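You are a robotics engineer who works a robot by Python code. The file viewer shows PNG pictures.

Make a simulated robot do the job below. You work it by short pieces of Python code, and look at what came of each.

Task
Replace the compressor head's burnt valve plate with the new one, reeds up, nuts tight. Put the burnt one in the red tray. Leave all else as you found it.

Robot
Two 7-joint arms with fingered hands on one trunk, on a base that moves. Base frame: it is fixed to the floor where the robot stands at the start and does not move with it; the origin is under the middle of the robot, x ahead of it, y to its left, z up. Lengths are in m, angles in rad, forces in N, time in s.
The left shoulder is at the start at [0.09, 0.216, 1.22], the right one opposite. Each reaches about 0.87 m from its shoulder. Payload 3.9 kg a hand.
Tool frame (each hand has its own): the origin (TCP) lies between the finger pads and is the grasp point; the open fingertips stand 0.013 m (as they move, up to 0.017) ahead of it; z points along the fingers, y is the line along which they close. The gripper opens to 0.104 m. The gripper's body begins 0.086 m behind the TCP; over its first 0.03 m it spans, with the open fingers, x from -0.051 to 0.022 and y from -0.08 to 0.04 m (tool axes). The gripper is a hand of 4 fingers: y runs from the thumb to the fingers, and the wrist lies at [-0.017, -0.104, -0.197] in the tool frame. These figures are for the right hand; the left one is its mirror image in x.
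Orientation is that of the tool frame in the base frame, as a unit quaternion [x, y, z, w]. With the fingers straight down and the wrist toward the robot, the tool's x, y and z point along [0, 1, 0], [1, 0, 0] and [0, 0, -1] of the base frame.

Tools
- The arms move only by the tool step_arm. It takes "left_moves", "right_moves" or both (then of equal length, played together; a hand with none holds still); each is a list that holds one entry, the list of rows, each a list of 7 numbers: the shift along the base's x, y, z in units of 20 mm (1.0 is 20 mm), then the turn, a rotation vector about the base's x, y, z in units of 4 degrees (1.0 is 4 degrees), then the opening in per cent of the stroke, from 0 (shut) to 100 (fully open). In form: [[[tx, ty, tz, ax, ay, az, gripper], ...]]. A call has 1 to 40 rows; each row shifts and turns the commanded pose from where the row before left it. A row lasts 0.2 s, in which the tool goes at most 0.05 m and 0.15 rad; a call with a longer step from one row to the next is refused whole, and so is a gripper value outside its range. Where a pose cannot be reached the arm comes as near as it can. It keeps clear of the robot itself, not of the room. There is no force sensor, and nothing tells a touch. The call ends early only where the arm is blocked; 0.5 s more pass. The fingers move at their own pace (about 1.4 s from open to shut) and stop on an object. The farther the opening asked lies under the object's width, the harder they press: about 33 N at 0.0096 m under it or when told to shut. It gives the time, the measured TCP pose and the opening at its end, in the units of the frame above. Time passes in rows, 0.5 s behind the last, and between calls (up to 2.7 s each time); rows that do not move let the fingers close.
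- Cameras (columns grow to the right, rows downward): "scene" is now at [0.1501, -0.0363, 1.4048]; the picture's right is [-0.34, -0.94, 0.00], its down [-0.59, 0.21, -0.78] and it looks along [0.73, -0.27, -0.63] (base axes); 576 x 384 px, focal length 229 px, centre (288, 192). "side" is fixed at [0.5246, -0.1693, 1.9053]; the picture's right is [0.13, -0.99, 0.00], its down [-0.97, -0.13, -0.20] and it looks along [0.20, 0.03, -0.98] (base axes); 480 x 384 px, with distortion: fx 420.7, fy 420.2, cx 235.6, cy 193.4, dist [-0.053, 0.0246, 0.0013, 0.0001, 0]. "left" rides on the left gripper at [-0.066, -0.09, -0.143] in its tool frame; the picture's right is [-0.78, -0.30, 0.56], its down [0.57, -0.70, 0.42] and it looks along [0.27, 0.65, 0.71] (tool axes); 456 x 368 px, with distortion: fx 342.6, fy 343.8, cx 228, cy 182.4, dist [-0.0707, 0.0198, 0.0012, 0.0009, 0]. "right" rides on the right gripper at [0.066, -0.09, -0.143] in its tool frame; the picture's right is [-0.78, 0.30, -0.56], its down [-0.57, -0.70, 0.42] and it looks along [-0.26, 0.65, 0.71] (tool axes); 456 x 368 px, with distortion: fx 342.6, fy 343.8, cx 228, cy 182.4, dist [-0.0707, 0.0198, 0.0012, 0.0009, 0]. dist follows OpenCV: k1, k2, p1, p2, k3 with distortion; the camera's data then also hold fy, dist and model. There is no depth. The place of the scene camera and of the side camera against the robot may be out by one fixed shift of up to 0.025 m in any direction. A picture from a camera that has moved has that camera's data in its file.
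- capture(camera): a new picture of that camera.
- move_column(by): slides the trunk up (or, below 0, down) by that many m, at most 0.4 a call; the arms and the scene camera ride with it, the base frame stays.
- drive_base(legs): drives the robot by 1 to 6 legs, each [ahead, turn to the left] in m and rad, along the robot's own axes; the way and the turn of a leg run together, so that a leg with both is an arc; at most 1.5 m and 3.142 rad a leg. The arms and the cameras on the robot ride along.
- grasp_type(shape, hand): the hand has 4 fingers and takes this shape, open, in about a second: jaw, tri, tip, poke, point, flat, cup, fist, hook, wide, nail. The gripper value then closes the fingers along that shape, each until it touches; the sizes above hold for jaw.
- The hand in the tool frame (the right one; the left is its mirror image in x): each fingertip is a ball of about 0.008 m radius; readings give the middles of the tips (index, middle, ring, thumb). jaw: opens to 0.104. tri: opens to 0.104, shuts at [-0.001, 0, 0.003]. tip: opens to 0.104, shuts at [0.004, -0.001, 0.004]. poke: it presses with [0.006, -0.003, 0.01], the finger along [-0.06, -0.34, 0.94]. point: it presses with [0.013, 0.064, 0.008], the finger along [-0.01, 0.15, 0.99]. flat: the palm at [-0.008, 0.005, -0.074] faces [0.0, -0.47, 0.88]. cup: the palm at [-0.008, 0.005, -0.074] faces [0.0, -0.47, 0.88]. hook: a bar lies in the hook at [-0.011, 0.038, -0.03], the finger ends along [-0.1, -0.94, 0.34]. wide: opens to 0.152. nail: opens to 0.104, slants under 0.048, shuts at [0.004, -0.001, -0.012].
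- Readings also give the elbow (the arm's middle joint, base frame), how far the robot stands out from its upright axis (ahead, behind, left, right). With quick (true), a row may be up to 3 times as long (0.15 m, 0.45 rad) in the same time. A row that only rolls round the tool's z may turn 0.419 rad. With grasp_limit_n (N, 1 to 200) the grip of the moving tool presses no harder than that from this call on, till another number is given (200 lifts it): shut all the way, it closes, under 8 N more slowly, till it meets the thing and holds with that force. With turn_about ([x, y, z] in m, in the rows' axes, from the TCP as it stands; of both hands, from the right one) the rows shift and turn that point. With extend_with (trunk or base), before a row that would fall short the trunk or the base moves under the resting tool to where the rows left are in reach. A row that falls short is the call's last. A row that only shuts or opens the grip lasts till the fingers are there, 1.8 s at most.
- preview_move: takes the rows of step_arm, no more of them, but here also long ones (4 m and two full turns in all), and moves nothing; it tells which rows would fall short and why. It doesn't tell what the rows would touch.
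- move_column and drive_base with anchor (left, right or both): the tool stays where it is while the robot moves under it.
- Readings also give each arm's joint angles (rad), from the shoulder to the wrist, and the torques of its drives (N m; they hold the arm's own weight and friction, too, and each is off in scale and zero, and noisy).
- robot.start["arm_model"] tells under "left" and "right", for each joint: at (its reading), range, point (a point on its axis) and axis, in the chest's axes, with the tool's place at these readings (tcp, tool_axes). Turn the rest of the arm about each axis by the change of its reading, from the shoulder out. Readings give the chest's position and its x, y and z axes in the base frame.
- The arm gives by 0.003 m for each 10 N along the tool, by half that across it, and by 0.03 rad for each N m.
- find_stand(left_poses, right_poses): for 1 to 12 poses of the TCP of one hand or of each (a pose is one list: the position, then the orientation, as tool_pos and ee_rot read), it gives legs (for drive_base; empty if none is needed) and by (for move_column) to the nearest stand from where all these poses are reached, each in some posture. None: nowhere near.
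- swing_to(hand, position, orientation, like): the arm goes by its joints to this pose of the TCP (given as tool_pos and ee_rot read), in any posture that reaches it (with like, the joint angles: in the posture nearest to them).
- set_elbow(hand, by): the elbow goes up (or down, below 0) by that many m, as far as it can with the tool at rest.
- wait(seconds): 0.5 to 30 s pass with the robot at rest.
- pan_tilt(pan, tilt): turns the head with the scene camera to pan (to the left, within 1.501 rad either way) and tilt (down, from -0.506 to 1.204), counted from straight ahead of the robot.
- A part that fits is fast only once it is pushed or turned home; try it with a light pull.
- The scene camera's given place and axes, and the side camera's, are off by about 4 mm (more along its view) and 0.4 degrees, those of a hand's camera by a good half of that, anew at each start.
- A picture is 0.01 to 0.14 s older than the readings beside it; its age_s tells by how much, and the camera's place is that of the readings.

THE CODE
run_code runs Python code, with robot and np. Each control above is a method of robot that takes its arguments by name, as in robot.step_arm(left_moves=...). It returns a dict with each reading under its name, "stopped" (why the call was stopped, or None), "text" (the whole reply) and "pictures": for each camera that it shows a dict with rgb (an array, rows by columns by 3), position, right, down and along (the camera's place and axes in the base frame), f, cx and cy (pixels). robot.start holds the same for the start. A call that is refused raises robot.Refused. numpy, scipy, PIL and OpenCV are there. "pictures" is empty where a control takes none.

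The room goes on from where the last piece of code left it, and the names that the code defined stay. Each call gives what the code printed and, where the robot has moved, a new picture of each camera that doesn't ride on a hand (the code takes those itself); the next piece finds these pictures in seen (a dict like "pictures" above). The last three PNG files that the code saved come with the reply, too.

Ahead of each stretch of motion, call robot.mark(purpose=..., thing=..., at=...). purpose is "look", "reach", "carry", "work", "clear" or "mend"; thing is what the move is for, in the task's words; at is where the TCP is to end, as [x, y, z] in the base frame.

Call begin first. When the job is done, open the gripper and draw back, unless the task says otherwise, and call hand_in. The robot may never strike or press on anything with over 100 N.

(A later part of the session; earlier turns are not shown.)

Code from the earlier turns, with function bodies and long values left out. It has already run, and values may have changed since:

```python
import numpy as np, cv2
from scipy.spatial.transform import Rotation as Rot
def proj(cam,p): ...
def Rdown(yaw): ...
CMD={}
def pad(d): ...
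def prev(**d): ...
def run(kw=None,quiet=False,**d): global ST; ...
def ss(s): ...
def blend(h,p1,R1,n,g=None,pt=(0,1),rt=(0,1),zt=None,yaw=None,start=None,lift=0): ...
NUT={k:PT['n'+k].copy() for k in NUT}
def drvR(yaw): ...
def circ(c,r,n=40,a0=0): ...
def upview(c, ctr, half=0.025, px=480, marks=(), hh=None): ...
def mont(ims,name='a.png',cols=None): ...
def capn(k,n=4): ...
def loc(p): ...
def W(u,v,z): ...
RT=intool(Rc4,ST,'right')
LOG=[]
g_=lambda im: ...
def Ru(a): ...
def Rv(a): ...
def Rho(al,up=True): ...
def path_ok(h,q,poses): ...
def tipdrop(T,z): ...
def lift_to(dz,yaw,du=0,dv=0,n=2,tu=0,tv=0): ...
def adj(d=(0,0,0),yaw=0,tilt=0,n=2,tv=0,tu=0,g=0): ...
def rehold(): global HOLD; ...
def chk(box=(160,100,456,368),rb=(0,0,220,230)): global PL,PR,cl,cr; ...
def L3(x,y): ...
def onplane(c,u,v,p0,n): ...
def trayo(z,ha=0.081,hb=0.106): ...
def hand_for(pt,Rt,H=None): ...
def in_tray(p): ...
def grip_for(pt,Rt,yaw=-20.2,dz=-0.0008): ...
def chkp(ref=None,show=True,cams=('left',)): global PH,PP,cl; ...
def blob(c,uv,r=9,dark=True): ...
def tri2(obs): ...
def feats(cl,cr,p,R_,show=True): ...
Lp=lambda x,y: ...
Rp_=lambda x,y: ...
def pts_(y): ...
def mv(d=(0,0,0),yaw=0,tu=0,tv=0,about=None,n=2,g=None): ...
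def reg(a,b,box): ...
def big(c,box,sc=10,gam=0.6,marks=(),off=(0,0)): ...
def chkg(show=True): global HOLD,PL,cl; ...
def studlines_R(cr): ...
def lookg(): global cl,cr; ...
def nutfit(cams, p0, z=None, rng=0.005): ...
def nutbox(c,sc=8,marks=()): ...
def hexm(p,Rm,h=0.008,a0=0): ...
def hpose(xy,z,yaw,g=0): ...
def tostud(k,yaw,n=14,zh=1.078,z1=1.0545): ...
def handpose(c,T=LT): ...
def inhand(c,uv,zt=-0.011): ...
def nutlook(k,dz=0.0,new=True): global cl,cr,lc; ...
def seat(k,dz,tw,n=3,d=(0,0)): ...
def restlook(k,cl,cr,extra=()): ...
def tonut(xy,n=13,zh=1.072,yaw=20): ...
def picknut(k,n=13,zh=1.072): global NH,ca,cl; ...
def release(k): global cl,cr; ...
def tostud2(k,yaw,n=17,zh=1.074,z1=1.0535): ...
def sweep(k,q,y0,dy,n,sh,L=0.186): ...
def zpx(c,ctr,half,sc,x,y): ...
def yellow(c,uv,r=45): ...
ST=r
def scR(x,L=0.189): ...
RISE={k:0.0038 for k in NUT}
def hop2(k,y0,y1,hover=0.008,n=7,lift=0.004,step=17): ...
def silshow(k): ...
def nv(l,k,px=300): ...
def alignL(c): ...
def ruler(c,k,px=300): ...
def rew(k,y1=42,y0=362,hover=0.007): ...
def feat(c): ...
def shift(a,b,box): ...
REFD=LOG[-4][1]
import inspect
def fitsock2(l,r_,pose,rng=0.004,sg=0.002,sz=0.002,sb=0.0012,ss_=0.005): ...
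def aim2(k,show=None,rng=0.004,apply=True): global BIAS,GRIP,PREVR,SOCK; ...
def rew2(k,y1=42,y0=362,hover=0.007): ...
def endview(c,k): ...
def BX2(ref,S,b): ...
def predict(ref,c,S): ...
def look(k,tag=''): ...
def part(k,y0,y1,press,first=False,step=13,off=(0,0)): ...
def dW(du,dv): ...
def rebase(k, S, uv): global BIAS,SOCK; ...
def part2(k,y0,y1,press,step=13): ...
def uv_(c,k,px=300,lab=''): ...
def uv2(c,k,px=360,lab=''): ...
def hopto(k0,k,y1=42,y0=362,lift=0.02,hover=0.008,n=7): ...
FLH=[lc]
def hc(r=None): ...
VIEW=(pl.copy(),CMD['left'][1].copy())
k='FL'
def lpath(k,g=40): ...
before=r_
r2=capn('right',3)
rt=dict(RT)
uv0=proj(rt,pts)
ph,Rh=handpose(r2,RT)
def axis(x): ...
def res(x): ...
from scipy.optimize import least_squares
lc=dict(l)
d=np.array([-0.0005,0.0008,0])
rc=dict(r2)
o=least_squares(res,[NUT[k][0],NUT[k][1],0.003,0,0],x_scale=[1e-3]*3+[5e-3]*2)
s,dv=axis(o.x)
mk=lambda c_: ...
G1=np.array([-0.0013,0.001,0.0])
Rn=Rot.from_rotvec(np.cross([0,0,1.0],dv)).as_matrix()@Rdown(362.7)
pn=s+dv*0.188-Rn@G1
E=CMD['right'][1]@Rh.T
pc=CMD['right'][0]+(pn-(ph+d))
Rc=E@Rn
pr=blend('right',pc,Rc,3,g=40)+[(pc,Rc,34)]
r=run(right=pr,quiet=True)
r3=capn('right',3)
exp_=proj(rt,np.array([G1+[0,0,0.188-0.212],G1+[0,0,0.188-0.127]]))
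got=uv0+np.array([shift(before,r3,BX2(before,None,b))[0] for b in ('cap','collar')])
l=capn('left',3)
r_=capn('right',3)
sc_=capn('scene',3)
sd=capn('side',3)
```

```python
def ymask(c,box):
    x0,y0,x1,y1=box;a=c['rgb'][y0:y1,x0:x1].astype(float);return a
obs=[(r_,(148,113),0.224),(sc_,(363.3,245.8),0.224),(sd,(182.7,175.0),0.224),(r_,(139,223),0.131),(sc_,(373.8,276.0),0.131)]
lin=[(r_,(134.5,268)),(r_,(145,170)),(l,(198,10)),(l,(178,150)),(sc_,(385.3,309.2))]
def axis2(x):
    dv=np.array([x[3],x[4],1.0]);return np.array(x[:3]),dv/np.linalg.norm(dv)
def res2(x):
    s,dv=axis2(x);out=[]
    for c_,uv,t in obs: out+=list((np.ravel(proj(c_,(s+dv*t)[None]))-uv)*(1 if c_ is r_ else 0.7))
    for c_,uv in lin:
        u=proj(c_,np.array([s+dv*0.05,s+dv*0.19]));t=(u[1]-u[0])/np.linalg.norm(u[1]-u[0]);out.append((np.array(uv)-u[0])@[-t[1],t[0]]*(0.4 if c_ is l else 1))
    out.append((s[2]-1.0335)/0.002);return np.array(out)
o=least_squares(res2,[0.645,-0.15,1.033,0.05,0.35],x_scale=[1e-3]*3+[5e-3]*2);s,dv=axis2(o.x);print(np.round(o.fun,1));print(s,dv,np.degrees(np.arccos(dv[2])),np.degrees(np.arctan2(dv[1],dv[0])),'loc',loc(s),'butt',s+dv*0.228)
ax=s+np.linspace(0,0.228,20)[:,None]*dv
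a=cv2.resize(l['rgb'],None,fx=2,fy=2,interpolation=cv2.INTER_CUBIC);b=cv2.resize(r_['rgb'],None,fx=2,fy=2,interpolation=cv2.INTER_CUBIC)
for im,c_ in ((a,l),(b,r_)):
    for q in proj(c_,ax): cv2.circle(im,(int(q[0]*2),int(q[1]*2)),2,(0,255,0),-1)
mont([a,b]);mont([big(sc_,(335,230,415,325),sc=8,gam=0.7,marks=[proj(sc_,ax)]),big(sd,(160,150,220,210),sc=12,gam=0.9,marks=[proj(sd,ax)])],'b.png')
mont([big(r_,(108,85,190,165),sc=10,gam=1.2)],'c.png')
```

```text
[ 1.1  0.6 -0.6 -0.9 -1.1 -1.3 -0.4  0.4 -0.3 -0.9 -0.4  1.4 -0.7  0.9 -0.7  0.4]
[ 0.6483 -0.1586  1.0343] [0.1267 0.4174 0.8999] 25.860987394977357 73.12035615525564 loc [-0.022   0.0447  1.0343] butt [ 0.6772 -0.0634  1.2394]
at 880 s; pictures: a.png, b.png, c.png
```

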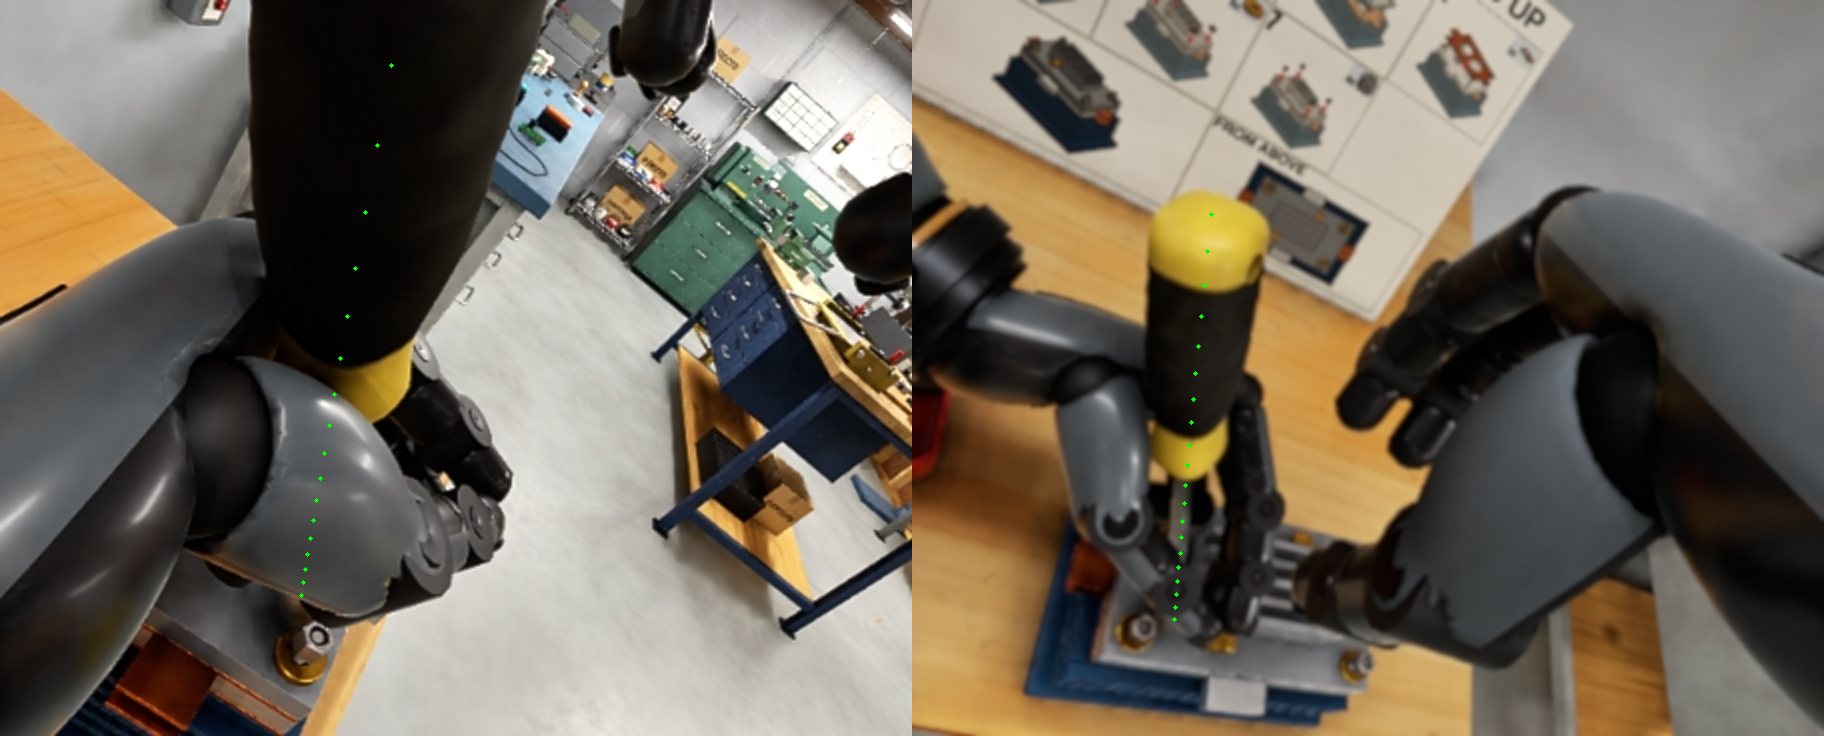

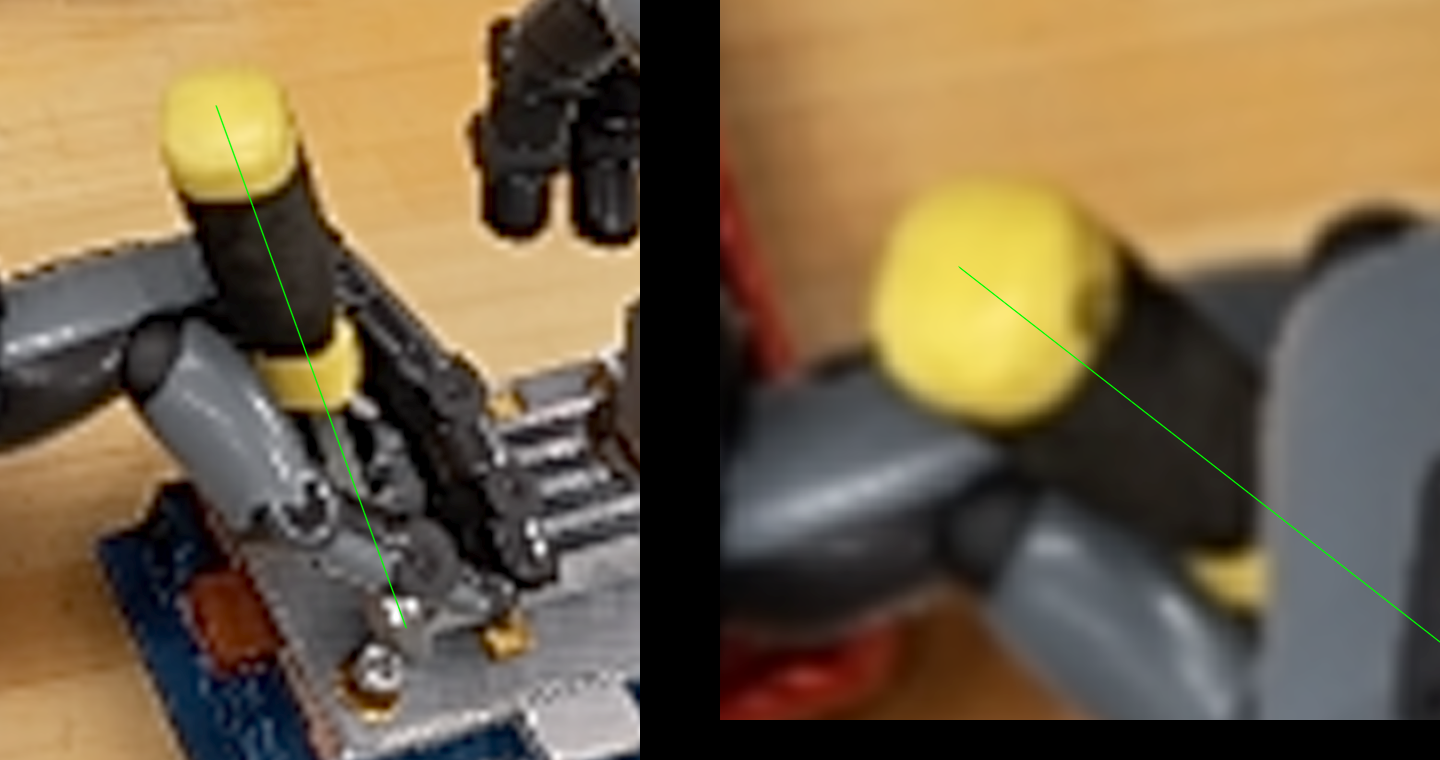

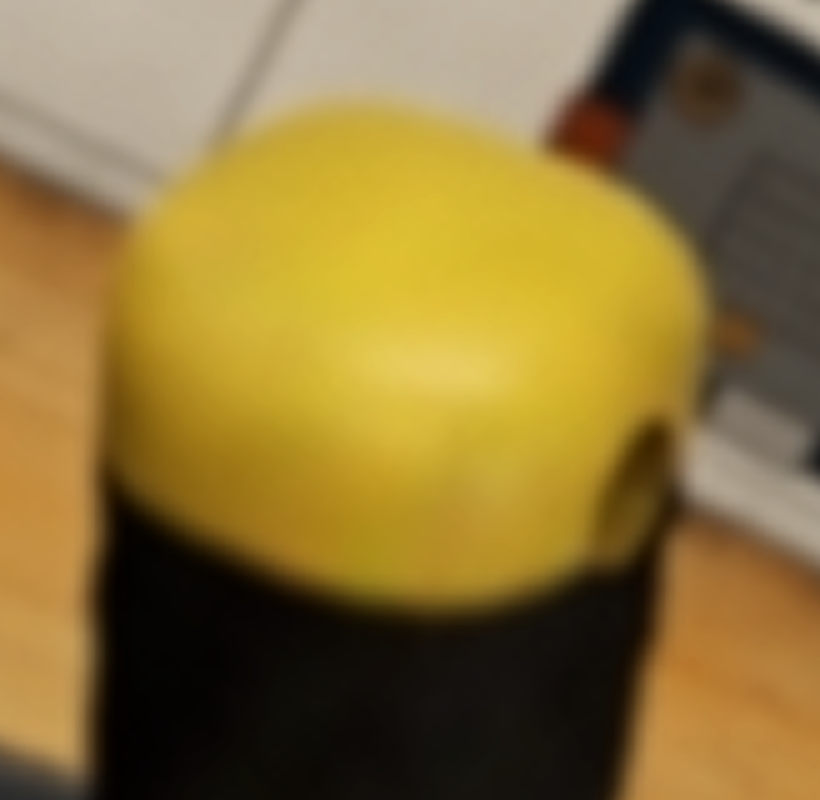

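```python
ph,Rh=handpose(r_,RT);print(ph-CMD['right'][0],np.degrees(Rot.from_matrix(Rh@CMD['right'][1].T).as_rotvec()))
def tiltR(dv,yaw):
    a=np.cross([0,0,1.0],dv);return Rot.from_rotvec(a/np.linalg.norm(a)*np.arccos(dv[2])).as_matrix()@Rdown(yaw)
Rn=tiltR(dv,348);G1=np.array([-0.0015,0.001,0.0]);pn=s+dv*0.1905-Rn@G1
off=ph-CMD['right'][0];pc=pn-off
pr=blend('right',pc,Rn,8,g=58,lift=0.004,rt=(0,0.85))
for p,Rm,g in pr:
    print([np.round(Rm.T@(s+dv*t-p-off)*1e3).astype(int).tolist() for t in (0.19,0.228)])
_=prev(right=pr)
q,w,j=path_ok('right',np.array(ST['right_joint angles']),pr);print(np.round(q,2),w,j)
```

```text
[ 0.003  -0.0061 -0.0098] [-0.0585 -0.2039  0.6013]
[[57, 32, 25], [71, 37, -10]]
[[52, 26, 20], [64, 30, -16]]
[[44, 20, 13], [54, 23, -23]]
[[35, 14, 8], [41, 16, -29]]
[[24, 9, 5], [27, 10, -33]]
[[13, 5, 3], [14, 5, -35]]
[[4, 2, 2], [4, 2, -36]]
[[-1, 1, 0], [-1, 1, -38]]
every row is in reach
right fingertips at the last pose, as now bent (base frame): [[0.696, -0.075, 1.198], [0.692, -0.093, 1.207], [0.665, -0.079, 1.268], [0.644, -0.072, 1.205]]
[ 2.14  0.47 -1.73  1.85 -1.74  1.42 -1.7 ] 2.147166566253897e-05 0.14442149228015677
at 880 s; pictures: scene, side
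```

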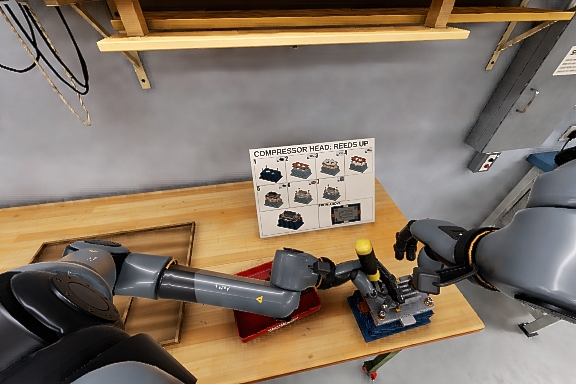

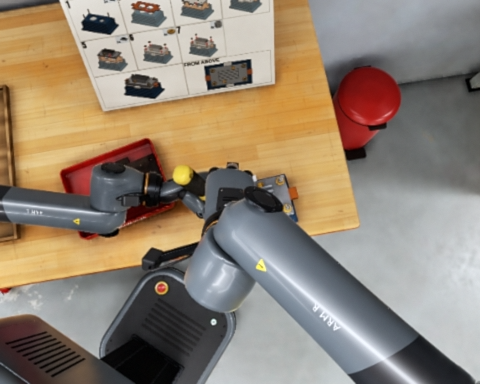

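```python
robot.mark(purpose='mend',thing='nut driver',at=[float(x) for x in pn])
r=run(right=pr,quiet=True);print(r['stopped'],r['right_tool_pos'],r['right_fingertips'],r['left_fingertips'])
r3=capn('right',3);l=capn('left',3);ph,Rh=handpose(r3,RT);print(np.round((ph-pn)*1e3,1),np.degrees(Rot.from_matrix(Rh@Rn.T).as_rotvec()))
ax=s+np.linspace(0,0.228,20)[:,None]*dv
a=cv2.resize(l['rgb'],None,fx=2,fy=2,interpolation=cv2.INTER_CUBIC);b=cv2.resize(r3['rgb'],None,fx=2,fy=2,interpolation=cv2.INTER_CUBIC)
for im,c_ in ((a,l),(b,r3)):
    for q in proj(c_,ax): cv2.circle(im,(int(q[0]*2),int(q[1]*2)),2,(0,255,0),-1)
    for q in proj(c_,ph+np.array(r['right_fingertips'])@Rh.T): cv2.circle(im,(int(q[0]*2),int(q[1]*2)),3,(255,0,255),-1)
mont([a,b])
mont([big(c_,(140,165,300,305),sc=5,gam=0.7) for c_ in (REFD,r3)],'b.png')
```

```text
None [0.6697, -0.0754, 1.2059] [[0.0106, 0.0384, 0.0038], [-0.011, 0.0378, 0.0039], [-0.0303, -0.0066, -0.0537], [0.0001, -0.0384, 0.003]] [[-0.0071, 0.005, 0.0031], [0.0109, 0.0025, 0.0014], [0.0299, -0.0042, -0.0642], [-0.0002, -0.005, 0.0015]]
[-0.3  1.7  0.1] [-0.0233  0.0552  0.6401]
at 882 s; pictures: scene, side, a.png, b.png
```

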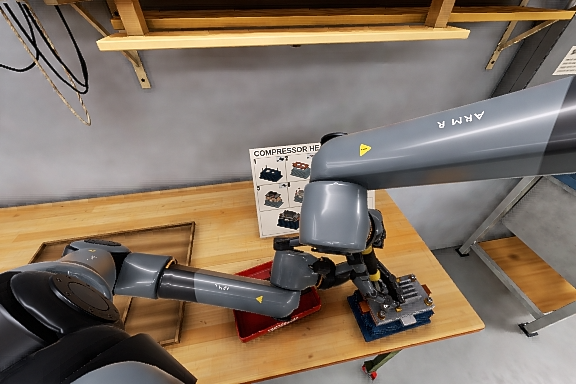

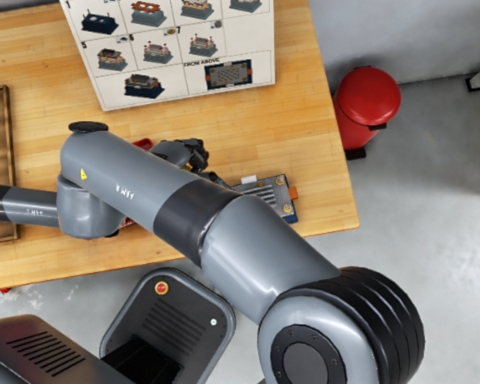

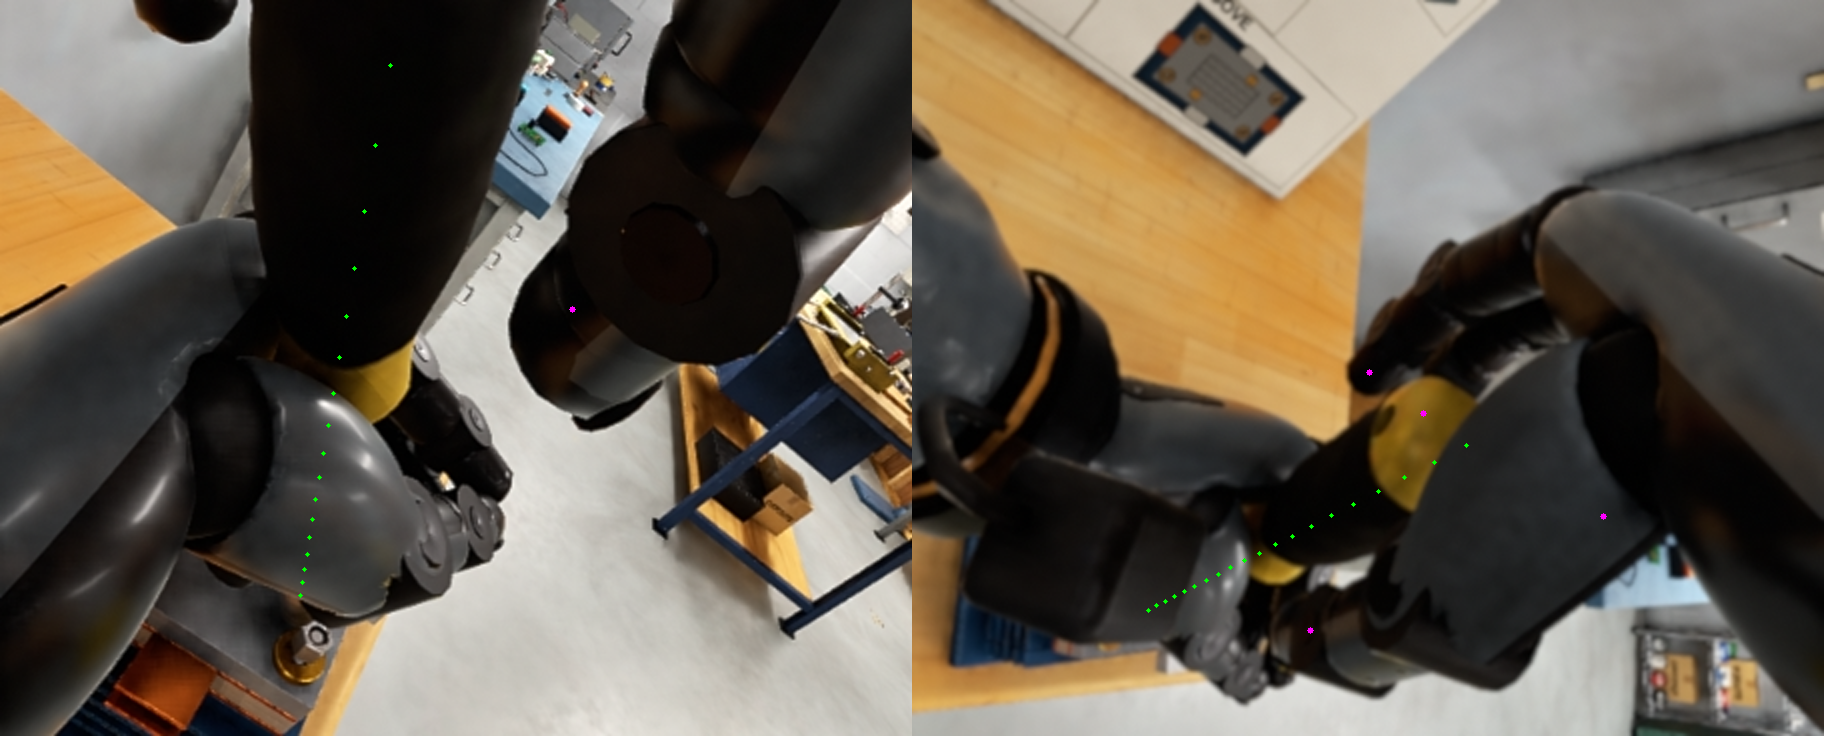

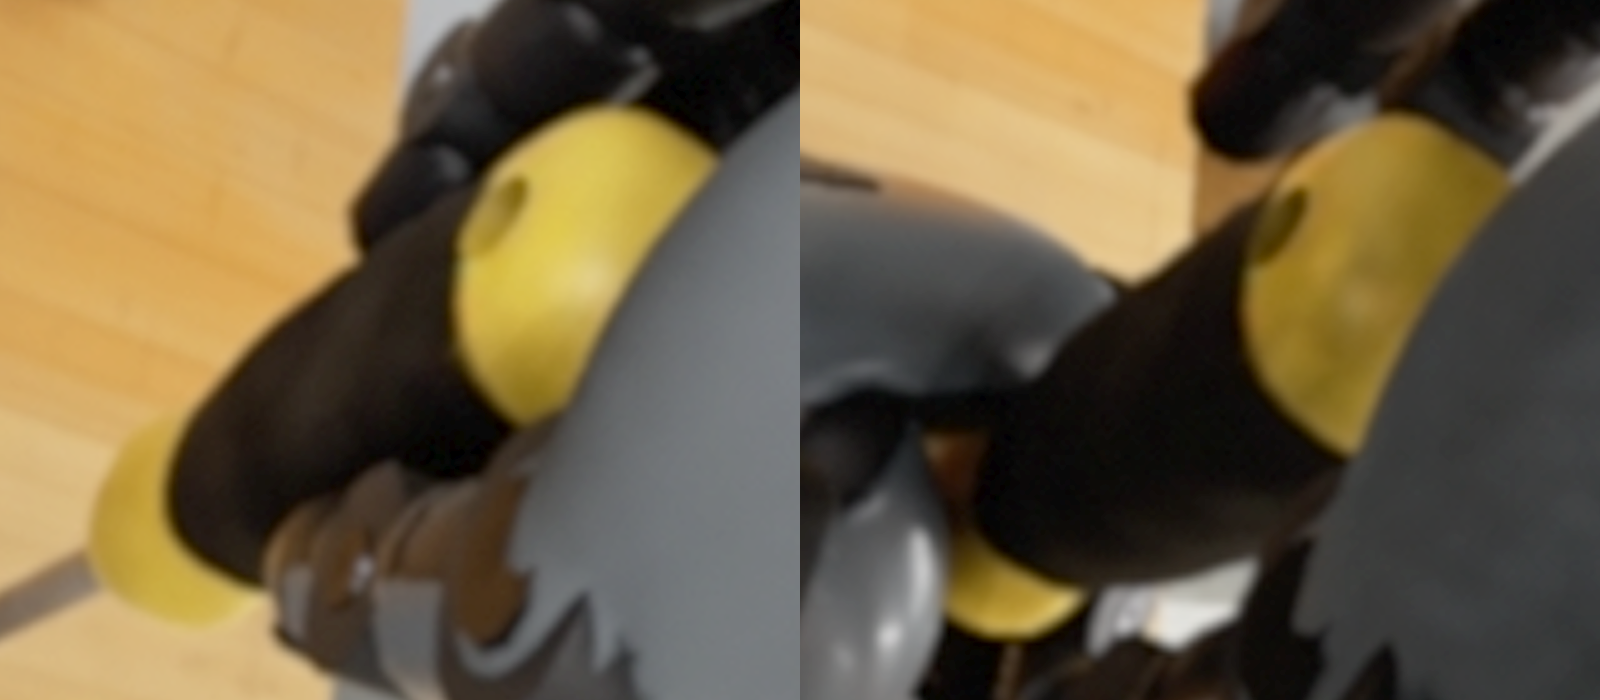

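```python
p,Rm,_=CMD['right'];p=p+Rm@np.array([0.0026,-0.0004,0])
r=run(dict(grasp_limit_n=26),right=[(p,Rm,44),(p,Rm,30),(p,Rm,0)],quiet=True)
print(r['stopped'],r['right_width'],r['right_fingertips'],hc())
r3=capn('right',3);l=capn('left',3)
mont([big(c_,(140,165,300,305),sc=5,gam=0.7) for c_ in (REFD,r3)],'b.png')
```

```text
None 0.0261 [[0.0097, 0.0201, 0.0041], [-0.0107, 0.024, 0.004], [-0.0298, -0.0068, -0.0595], [0.0004, -0.019, 0.0018]] (array([-0.0042,  0.0027]), np.float64(0.022226903632096406))
at 884 s; pictures: scene, side, b.png
```

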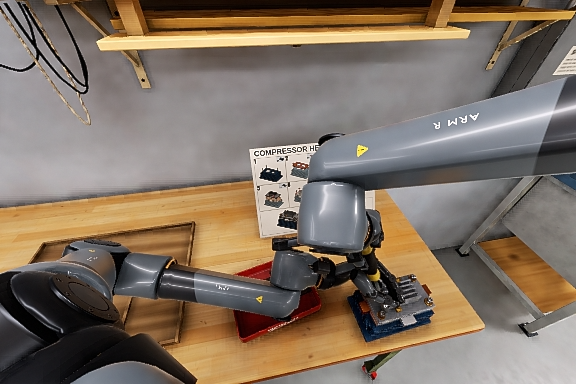

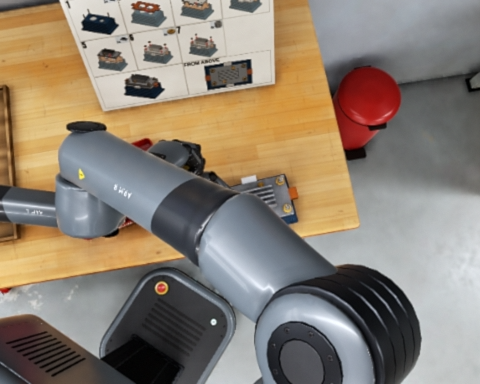

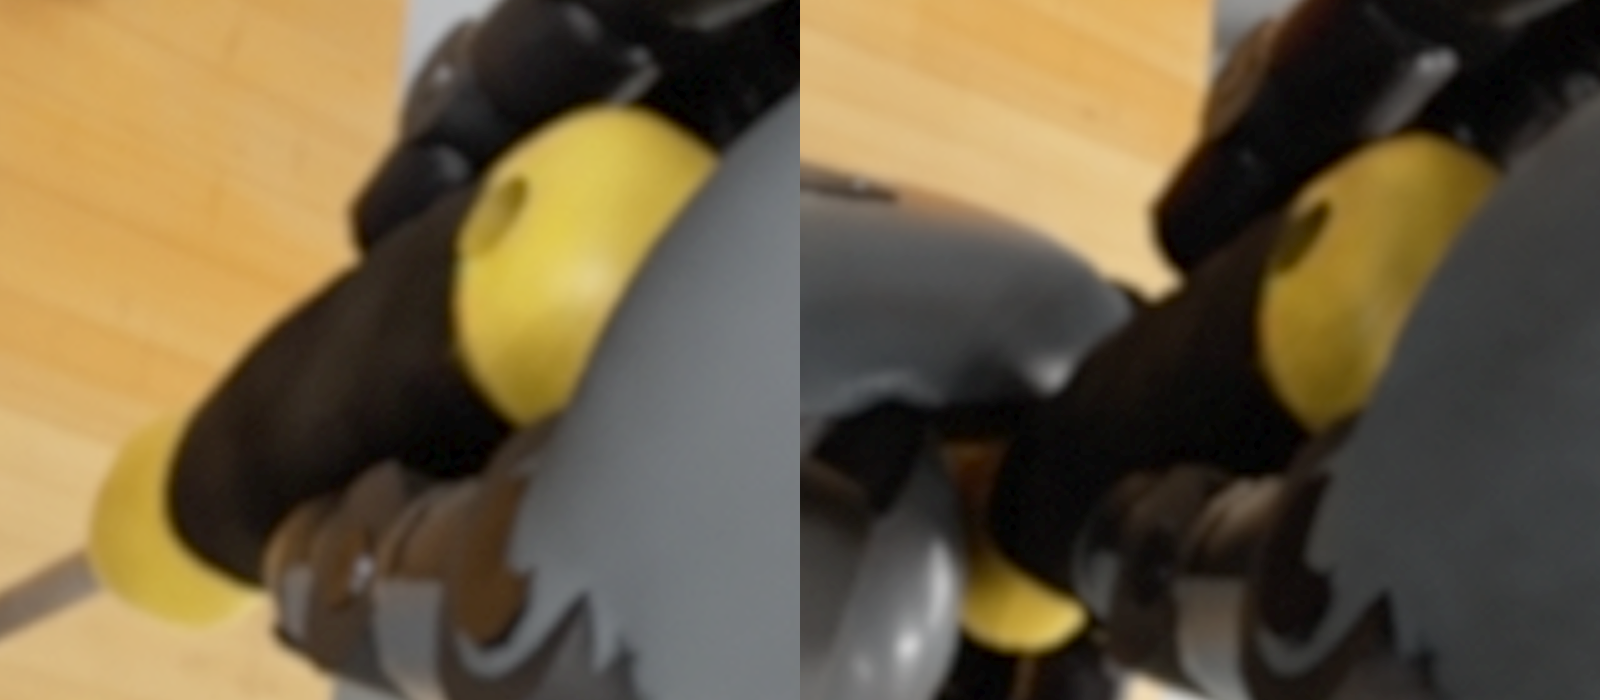

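```python
p,Rm,_=CMD['right']
r=run(dict(grasp_limit_n=200),right=[(p,Rm,0)],quiet=True)
print(r['stopped'],r['right_width'],r['right_fingertips'],hc(),r['right_joint torques'])
r3=capn('right',3);l=capn('left',3)
mont([big(c_,(140,165,300,305),sc=5,gam=0.7) for c_ in (REFD,r3)],'b.png')
```

```text
None 0.0251 [[0.0097, 0.0201, 0.0041], [-0.0107, 0.024, 0.004], [-0.0302, -0.0053, -0.0645], [0.0, -0.0182, 0.0021]] (array([-0.0041,  0.0032]), np.float64(0.021805830189229387)) [15.19, 7.33, 5.39, -3.86, -0.01, 0.52, 0.14]
at 885 s; pictures: scene, side, b.png
```

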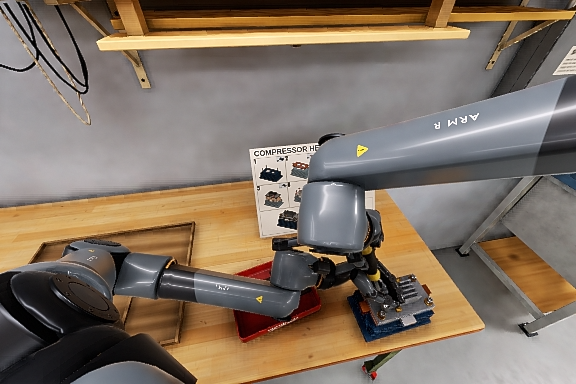

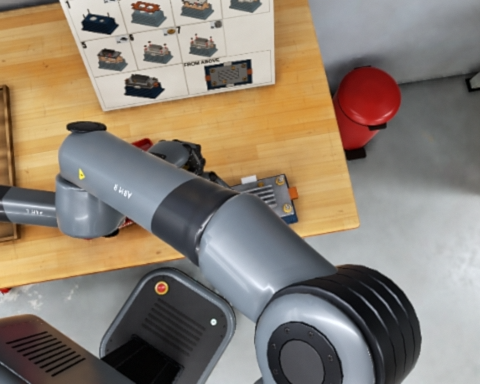

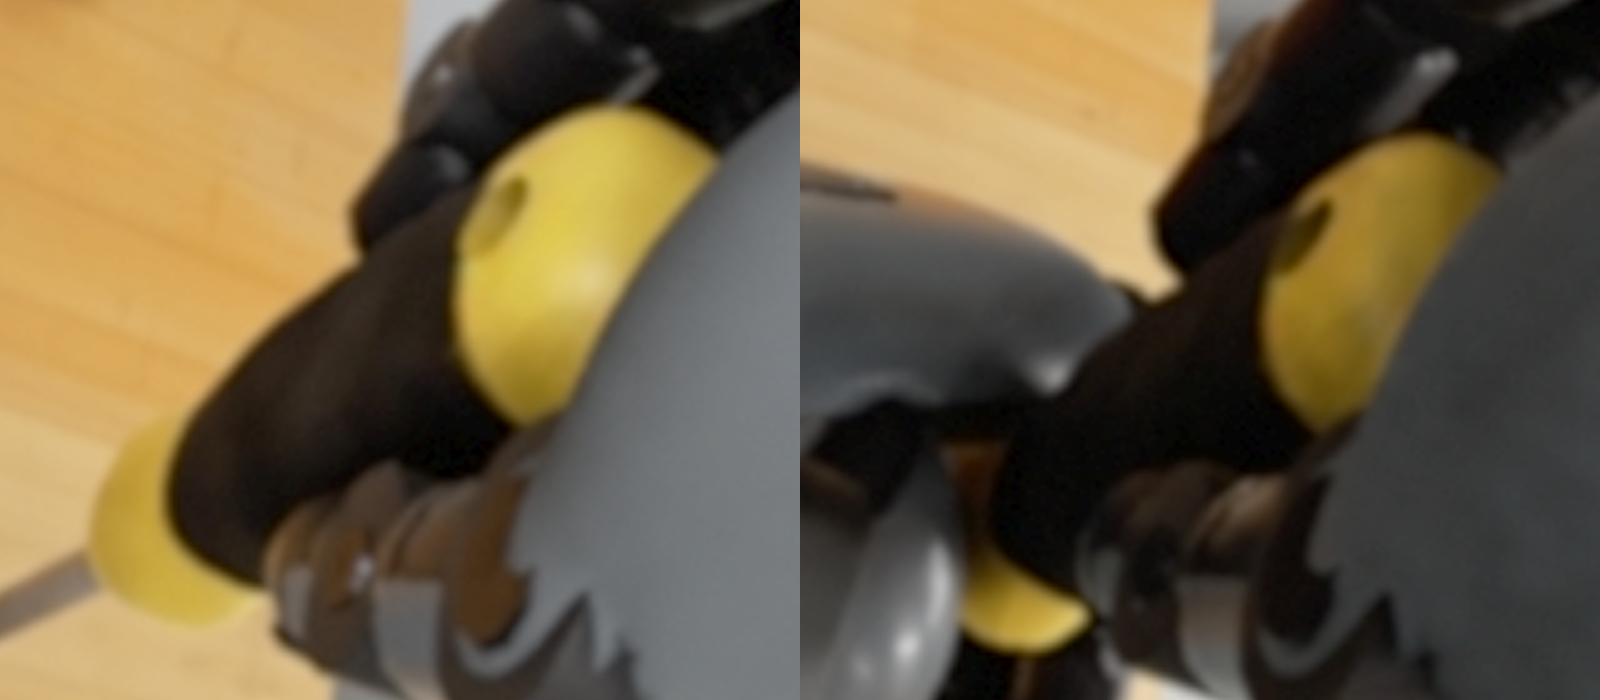

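```python
p,Rm,_=CMD['right'];p2=p+Rm@np.array([-0.0032,0.002,0.003])
r=run(right=[(p,Rm,38),(0.5*(p+p2),Rm,38),(p2,Rm,38),(p2,Rm,32),(p2,Rm,0)],quiet=True)
print(r['stopped'],r['right_width'],r['right_fingertips'],hc(),r['right_joint torques'])
r3=capn('right',3);l=capn('left',3)
mont([big(c_,(140,165,300,305),sc=5,gam=0.7) for c_ in (REFD,r3)],'b.png')
```

```text
None 0.0234 [[0.0092, 0.0213, 0.0037], [-0.0108, 0.0208, 0.0024], [-0.0305, -0.007, -0.0597], [0.0004, -0.0201, 0.0017]] (array([-0.0003,  0.0017]), np.float64(0.021799205030059953)) [15.58, 8.23, 5.62, -4.64, -0.22, 0.57, 0.1]
at 888 s; pictures: scene, side, b.png
```

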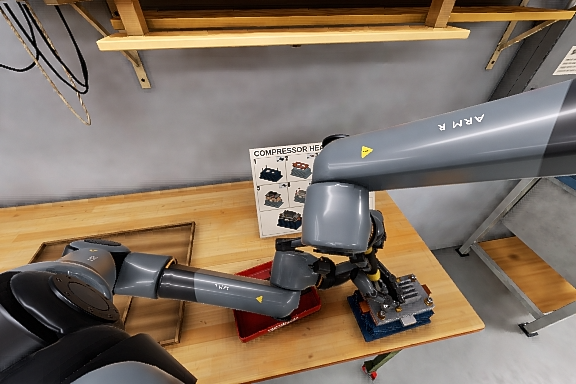

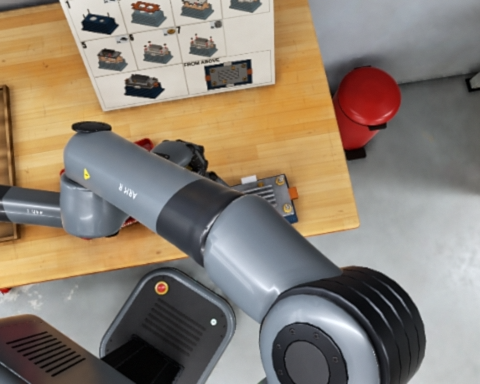

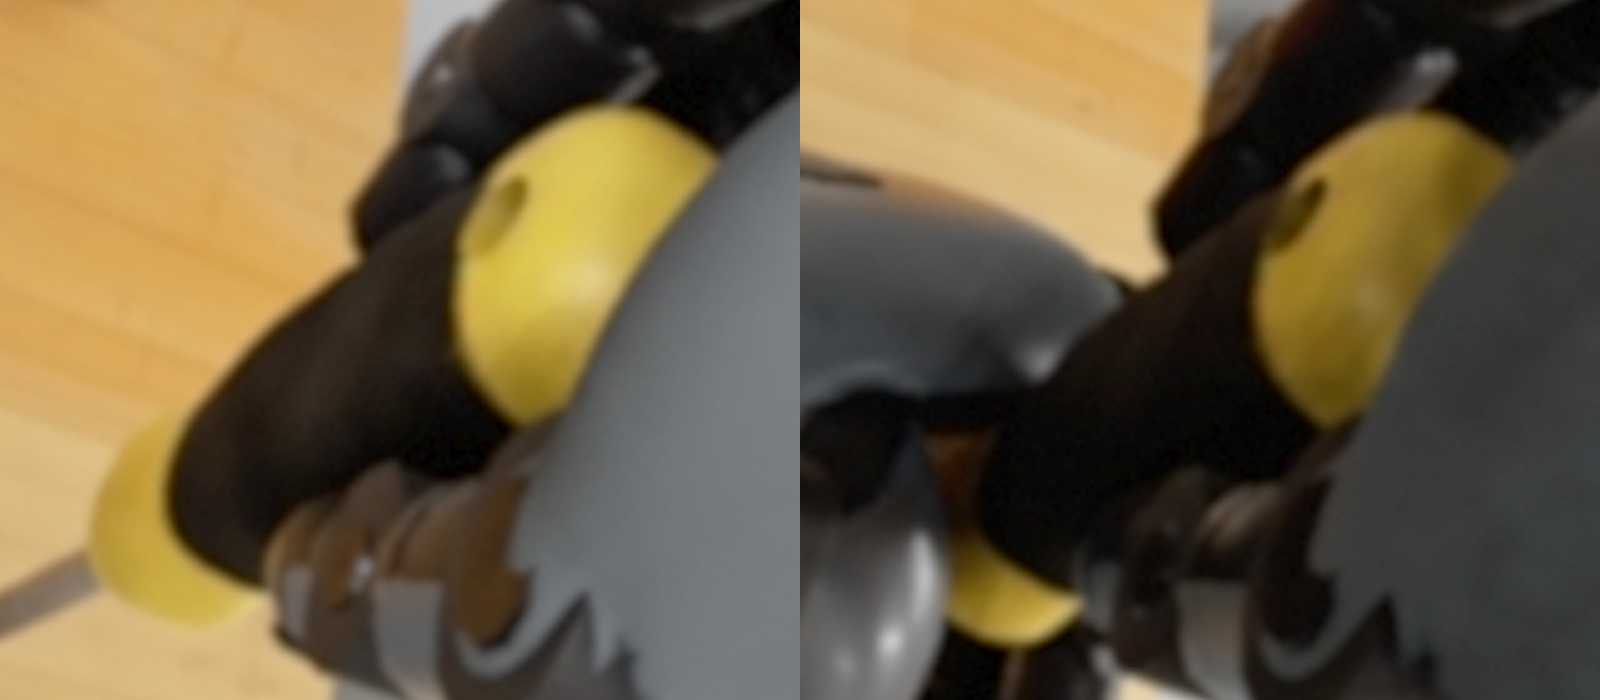

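```python
ph,Rh=handpose(r3,RT);BIAS=ph-CMD['right'][0];GRIP=np.array([-0.0003,0.0015,0.004]);SOCK=np.array([-0.0005,0.0003,0.191]);PREVR=None
print(BIAS,ph+Rh@SOCK-s)
k='FL';p0,R0_,_=CMD['right'];ps0=p0+R0_@SOCK+BIAS;ps1=NUT[k]+[0,0,RISE[k]+0.011];R1=drvR(362);rv=Rot.from_matrix(R1@R0_.T).as_rotvec()
pr=[(p0,R0_,0)]*2
for i in range(1,11):
    u=i/10;a=ss(u/0.4);b=ss((u-0.2)/0.8);c=ss((u-0.35)/0.65);pa=ps0+dv*0.026*a;ps=pa+(ps1-ps0-dv*0.026)*c;Rm=Rot.from_rotvec(rv*b).as_matrix()@R0_
    pr.append((ps-Rm@SOCK-BIAS,Rm,0))
pL,RL,_=CMD['left'];pg=pL-0.05*RL[:,2]+[0,0,0.002];rv=Rot.from_matrix(VIEW[1]@RL.T).as_rotvec();pl_=[(pL,RL,25),(pL,RL,48),(pL,RL,48)];n=16
for i in range(1,n+1):
    u=i/n;b=ss(u/0.45);a=ss((u-0.3)/0.7);c=ss((u-0.5)/0.5)
    pl_.append((pL+(pg-pL)*b+(VIEW[0]-pg)*[a,a,c],Rot.from_rotvec(rv*(0.5*a+0.5*np.clip((u-0.3)/0.7,0,1))).as_matrix()@RL,48))
d_=pad(dict(left=pl_,right=pr))
for (p,Rm,g),(q,Rq,_) in zip(d_['left'],d_['right']):
    so=q+Rq@SOCK+BIAS;dd=-Rq[:,2];P_=(so+np.linspace(0.02,0.2,60)[:,None]*dd-p)@Rm;i=np.argmin(abs(P_[:,0]));print(np.round(P_[i,1:]*1e3).astype(int),np.round((so-NUT[k])*1e3).astype(int),end='; ')
_=prev(left=pl_,right=pr)
```

```text
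[ 0.0029 -0.0063 -0.0101] [ 0.0014 -0.0021 -0.0035]
[  4 -51] [ 14 -15 -11]; [  4 -51] [ 14 -15 -11]; [  4 -50] [ 15 -13  -7]; [  4 -48] [16 -9  1]; [  5 -36] [17 -6  8]; [  5 -23] [17 -4 12]; [ 5 -5] [14 -3 13]; [ 4 11] [11 -3 13]; [ 2 33] [ 8 -2 13]; [ 0 54] [ 4 -1 14]; [-2 73] [ 2  0 14]; [-5 90] [ 0  0 14]; [-3 91] [ 0  0 14]; [ 2 87] [ 0  0 14]; [ 9 79] [ 0  0 14]; [17 67] [ 0  0 14]; [26 54] [ 0  0 14]; [34 40] [ 0  0 14]; [40 29] [ 0  0 14]; every row is in reach
left fingertips at the last pose, as now bent (base frame): [[0.704, -0.055, 1.087], [0.719, -0.043, 1.087], [0.72, -0.009, 1.147], [0.705, -0.042, 1.086]]
right fingertips at the last pose, as now bent (base frame): [[0.652, -0.134, 1.244], [0.653, -0.154, 1.245], [0.625, -0.174, 1.308], [0.611, -0.144, 1.246]]
at 888 s; pictures: scene, side
```

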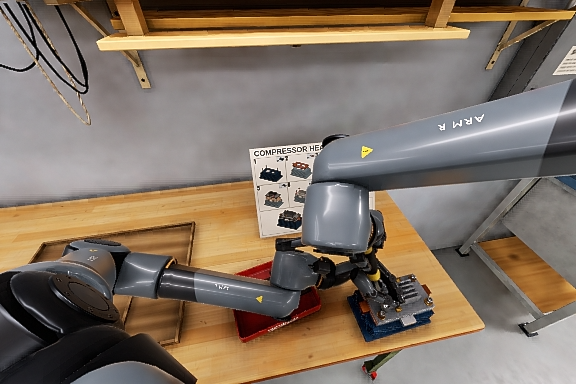

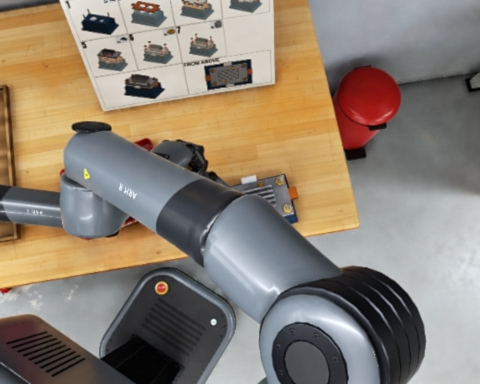

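```python
robot.mark(purpose='mend',thing='nut driver',at=[float(x) for x in pr[-1][0]])
r=run(left=pl_,right=pr,quiet=True);print(r['stopped'],r['right_width'],hc())
sh_=[];lc=aim2('FL',sh_,rng=0.008);FLH.append(lc);REFD2=LOG[-1][1]
mont(sh_+[uv_(lc,'FL')[:324],uv_(lc,'BL')[:324]]);mont([cv2.resize(lc['rgb'],None,fx=2,fy=2,interpolation=cv2.INTER_CUBIC),cv2.resize(REFD2['rgb'],None,fx=2,fy=2,interpolation=cv2.INTER_CUBIC)],'b.png')
```

```text
None 0.0186 (array([-0.0012,  0.0028]), np.float64(0.01939340523530766))
sock [ -6.5   7.3 191.2] grip [0.3 3.6] sh [-0.4  0.2] -23.0 fix r [-0.5  1.6] 12 l [-0.8  2.7] 19 bias [  2.9  -5.1 -10.5] tips [ 19.5  19.6 -16.6] 0.0186 off [ 5.2 -6.8 13.3] 
 el 38.8 dist 0.245 [0. 0. 0.] 19
 el 38.0 dist 0.25 [0. 0. 0.] 19
at 894 s; pictures: scene, side, a.png, b.png
```

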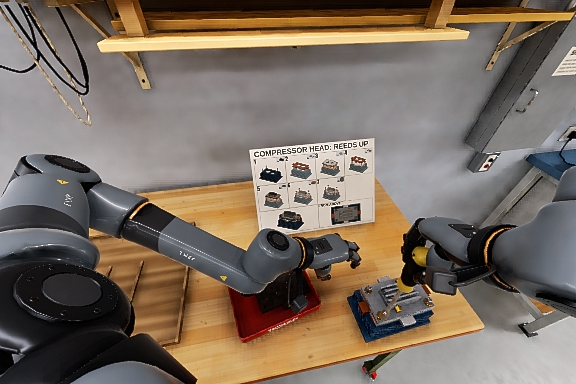

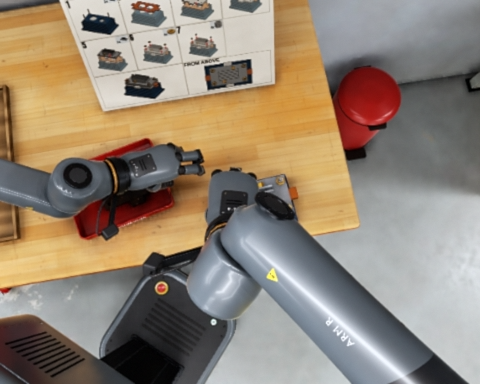

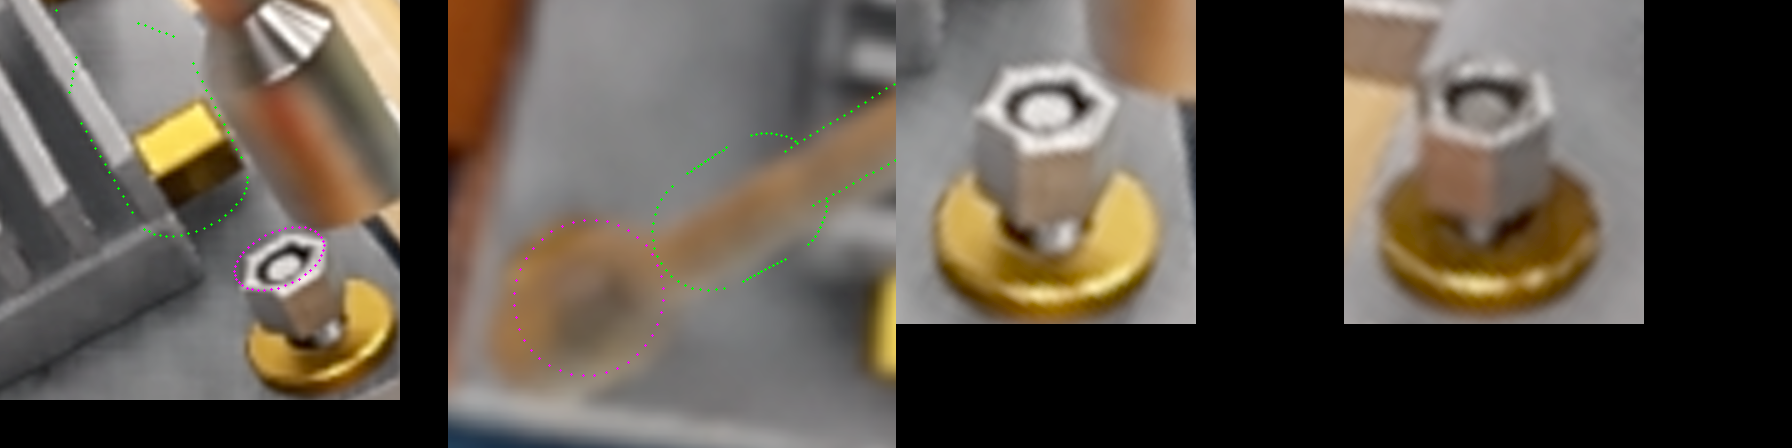

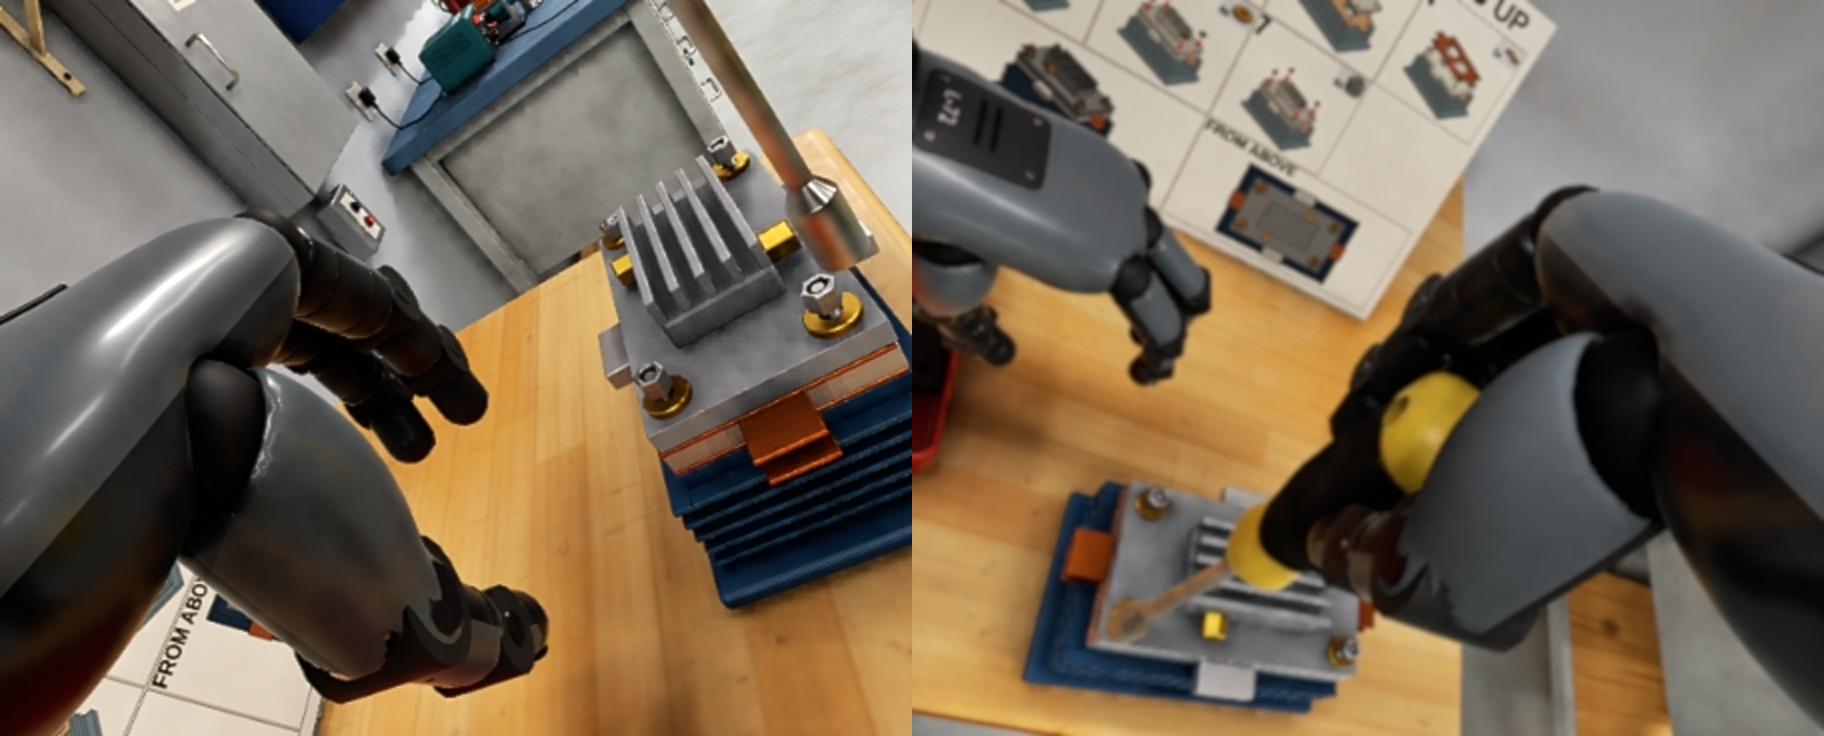

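```python
LREF=FLH[1]
def lfix(l):
    # left camera's place from its picture's shift against the reference (head's left end, below the nuts)
    sh,cc_=reg(LREF,l,(325,200,450,250));o=dict(l);P0=W(0,0.075,1.02);o['position']=LREF['position'].copy()
    J=np.array([np.ravel(proj(o,(P0-e*1e-3)[None])-proj(o,P0[None])) for e in np.eye(3)]).T
    e=np.ravel(proj(LREF,P0[None]))+sh-np.ravel(proj(o,P0[None]))
    x=np.linalg.lstsq(np.vstack([J,np.diag([0.1,0.1,0.2])]),np.r_[e,0,0,0],rcond=None)[0];o['position']=o['position']+x*1e-3
    return o,o['position']-l['position'],cc_
src=inspect.getsource(aim2).replace("lc,dl,fl=fitcam(l,rng=0.004,sig=0.8)","lc,dl,fl=lfix(l)").replace('round(fl)','round(fl,2)');exec(src)
SOCK=np.array([0.007,-0.009,0.187]);GRIP=np.array([-0.001,0.0025,0.004]);PREVR=None
sh_=[];lc=aim2('FL',sh_,rng=0.006);FLH[-1]=lc;REFD2=LOG[-1][1]
def nv(c,k,px=300):
    return g_(upview(c,NUT[k]+[0,0,-0.004],half=0.012,px=px,hh=0.013,marks=[circ(NUT[k]-[0,0,0.0091],0.009)[::3][i:i+1].repeat(2,0) for i in range(12)]))
mont(sh_+[nv(FLH[1],'FL'),nv(lc,'FL')]);print(ST['right_fingertips'])
mont([big(c_,(140,165,300,305),sc=5,gam=0.7) for c_ in (REFD,REFD2)],'b.png')
```

```text
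sock [  6.7 -12.3 186.9] grip [-0.   3.2] sh [-0.3 -0.2] -27.3 fix r [-0.5  1.6] 12 l [0.3 0.4] 0.99 bias [  2.8  -5.2 -10.6] tips [ 19.5  19.6 -16.6] 0.0186 off [-9.3 12.  17.4] 
[[0.0086, 0.0195, 0.0037], [-0.0109, 0.0196, 0.004], [-0.03, -0.0042, -0.0641], [-0.0007, -0.0166, 0.002]]
at 894 s; pictures: a.png, b.png
```

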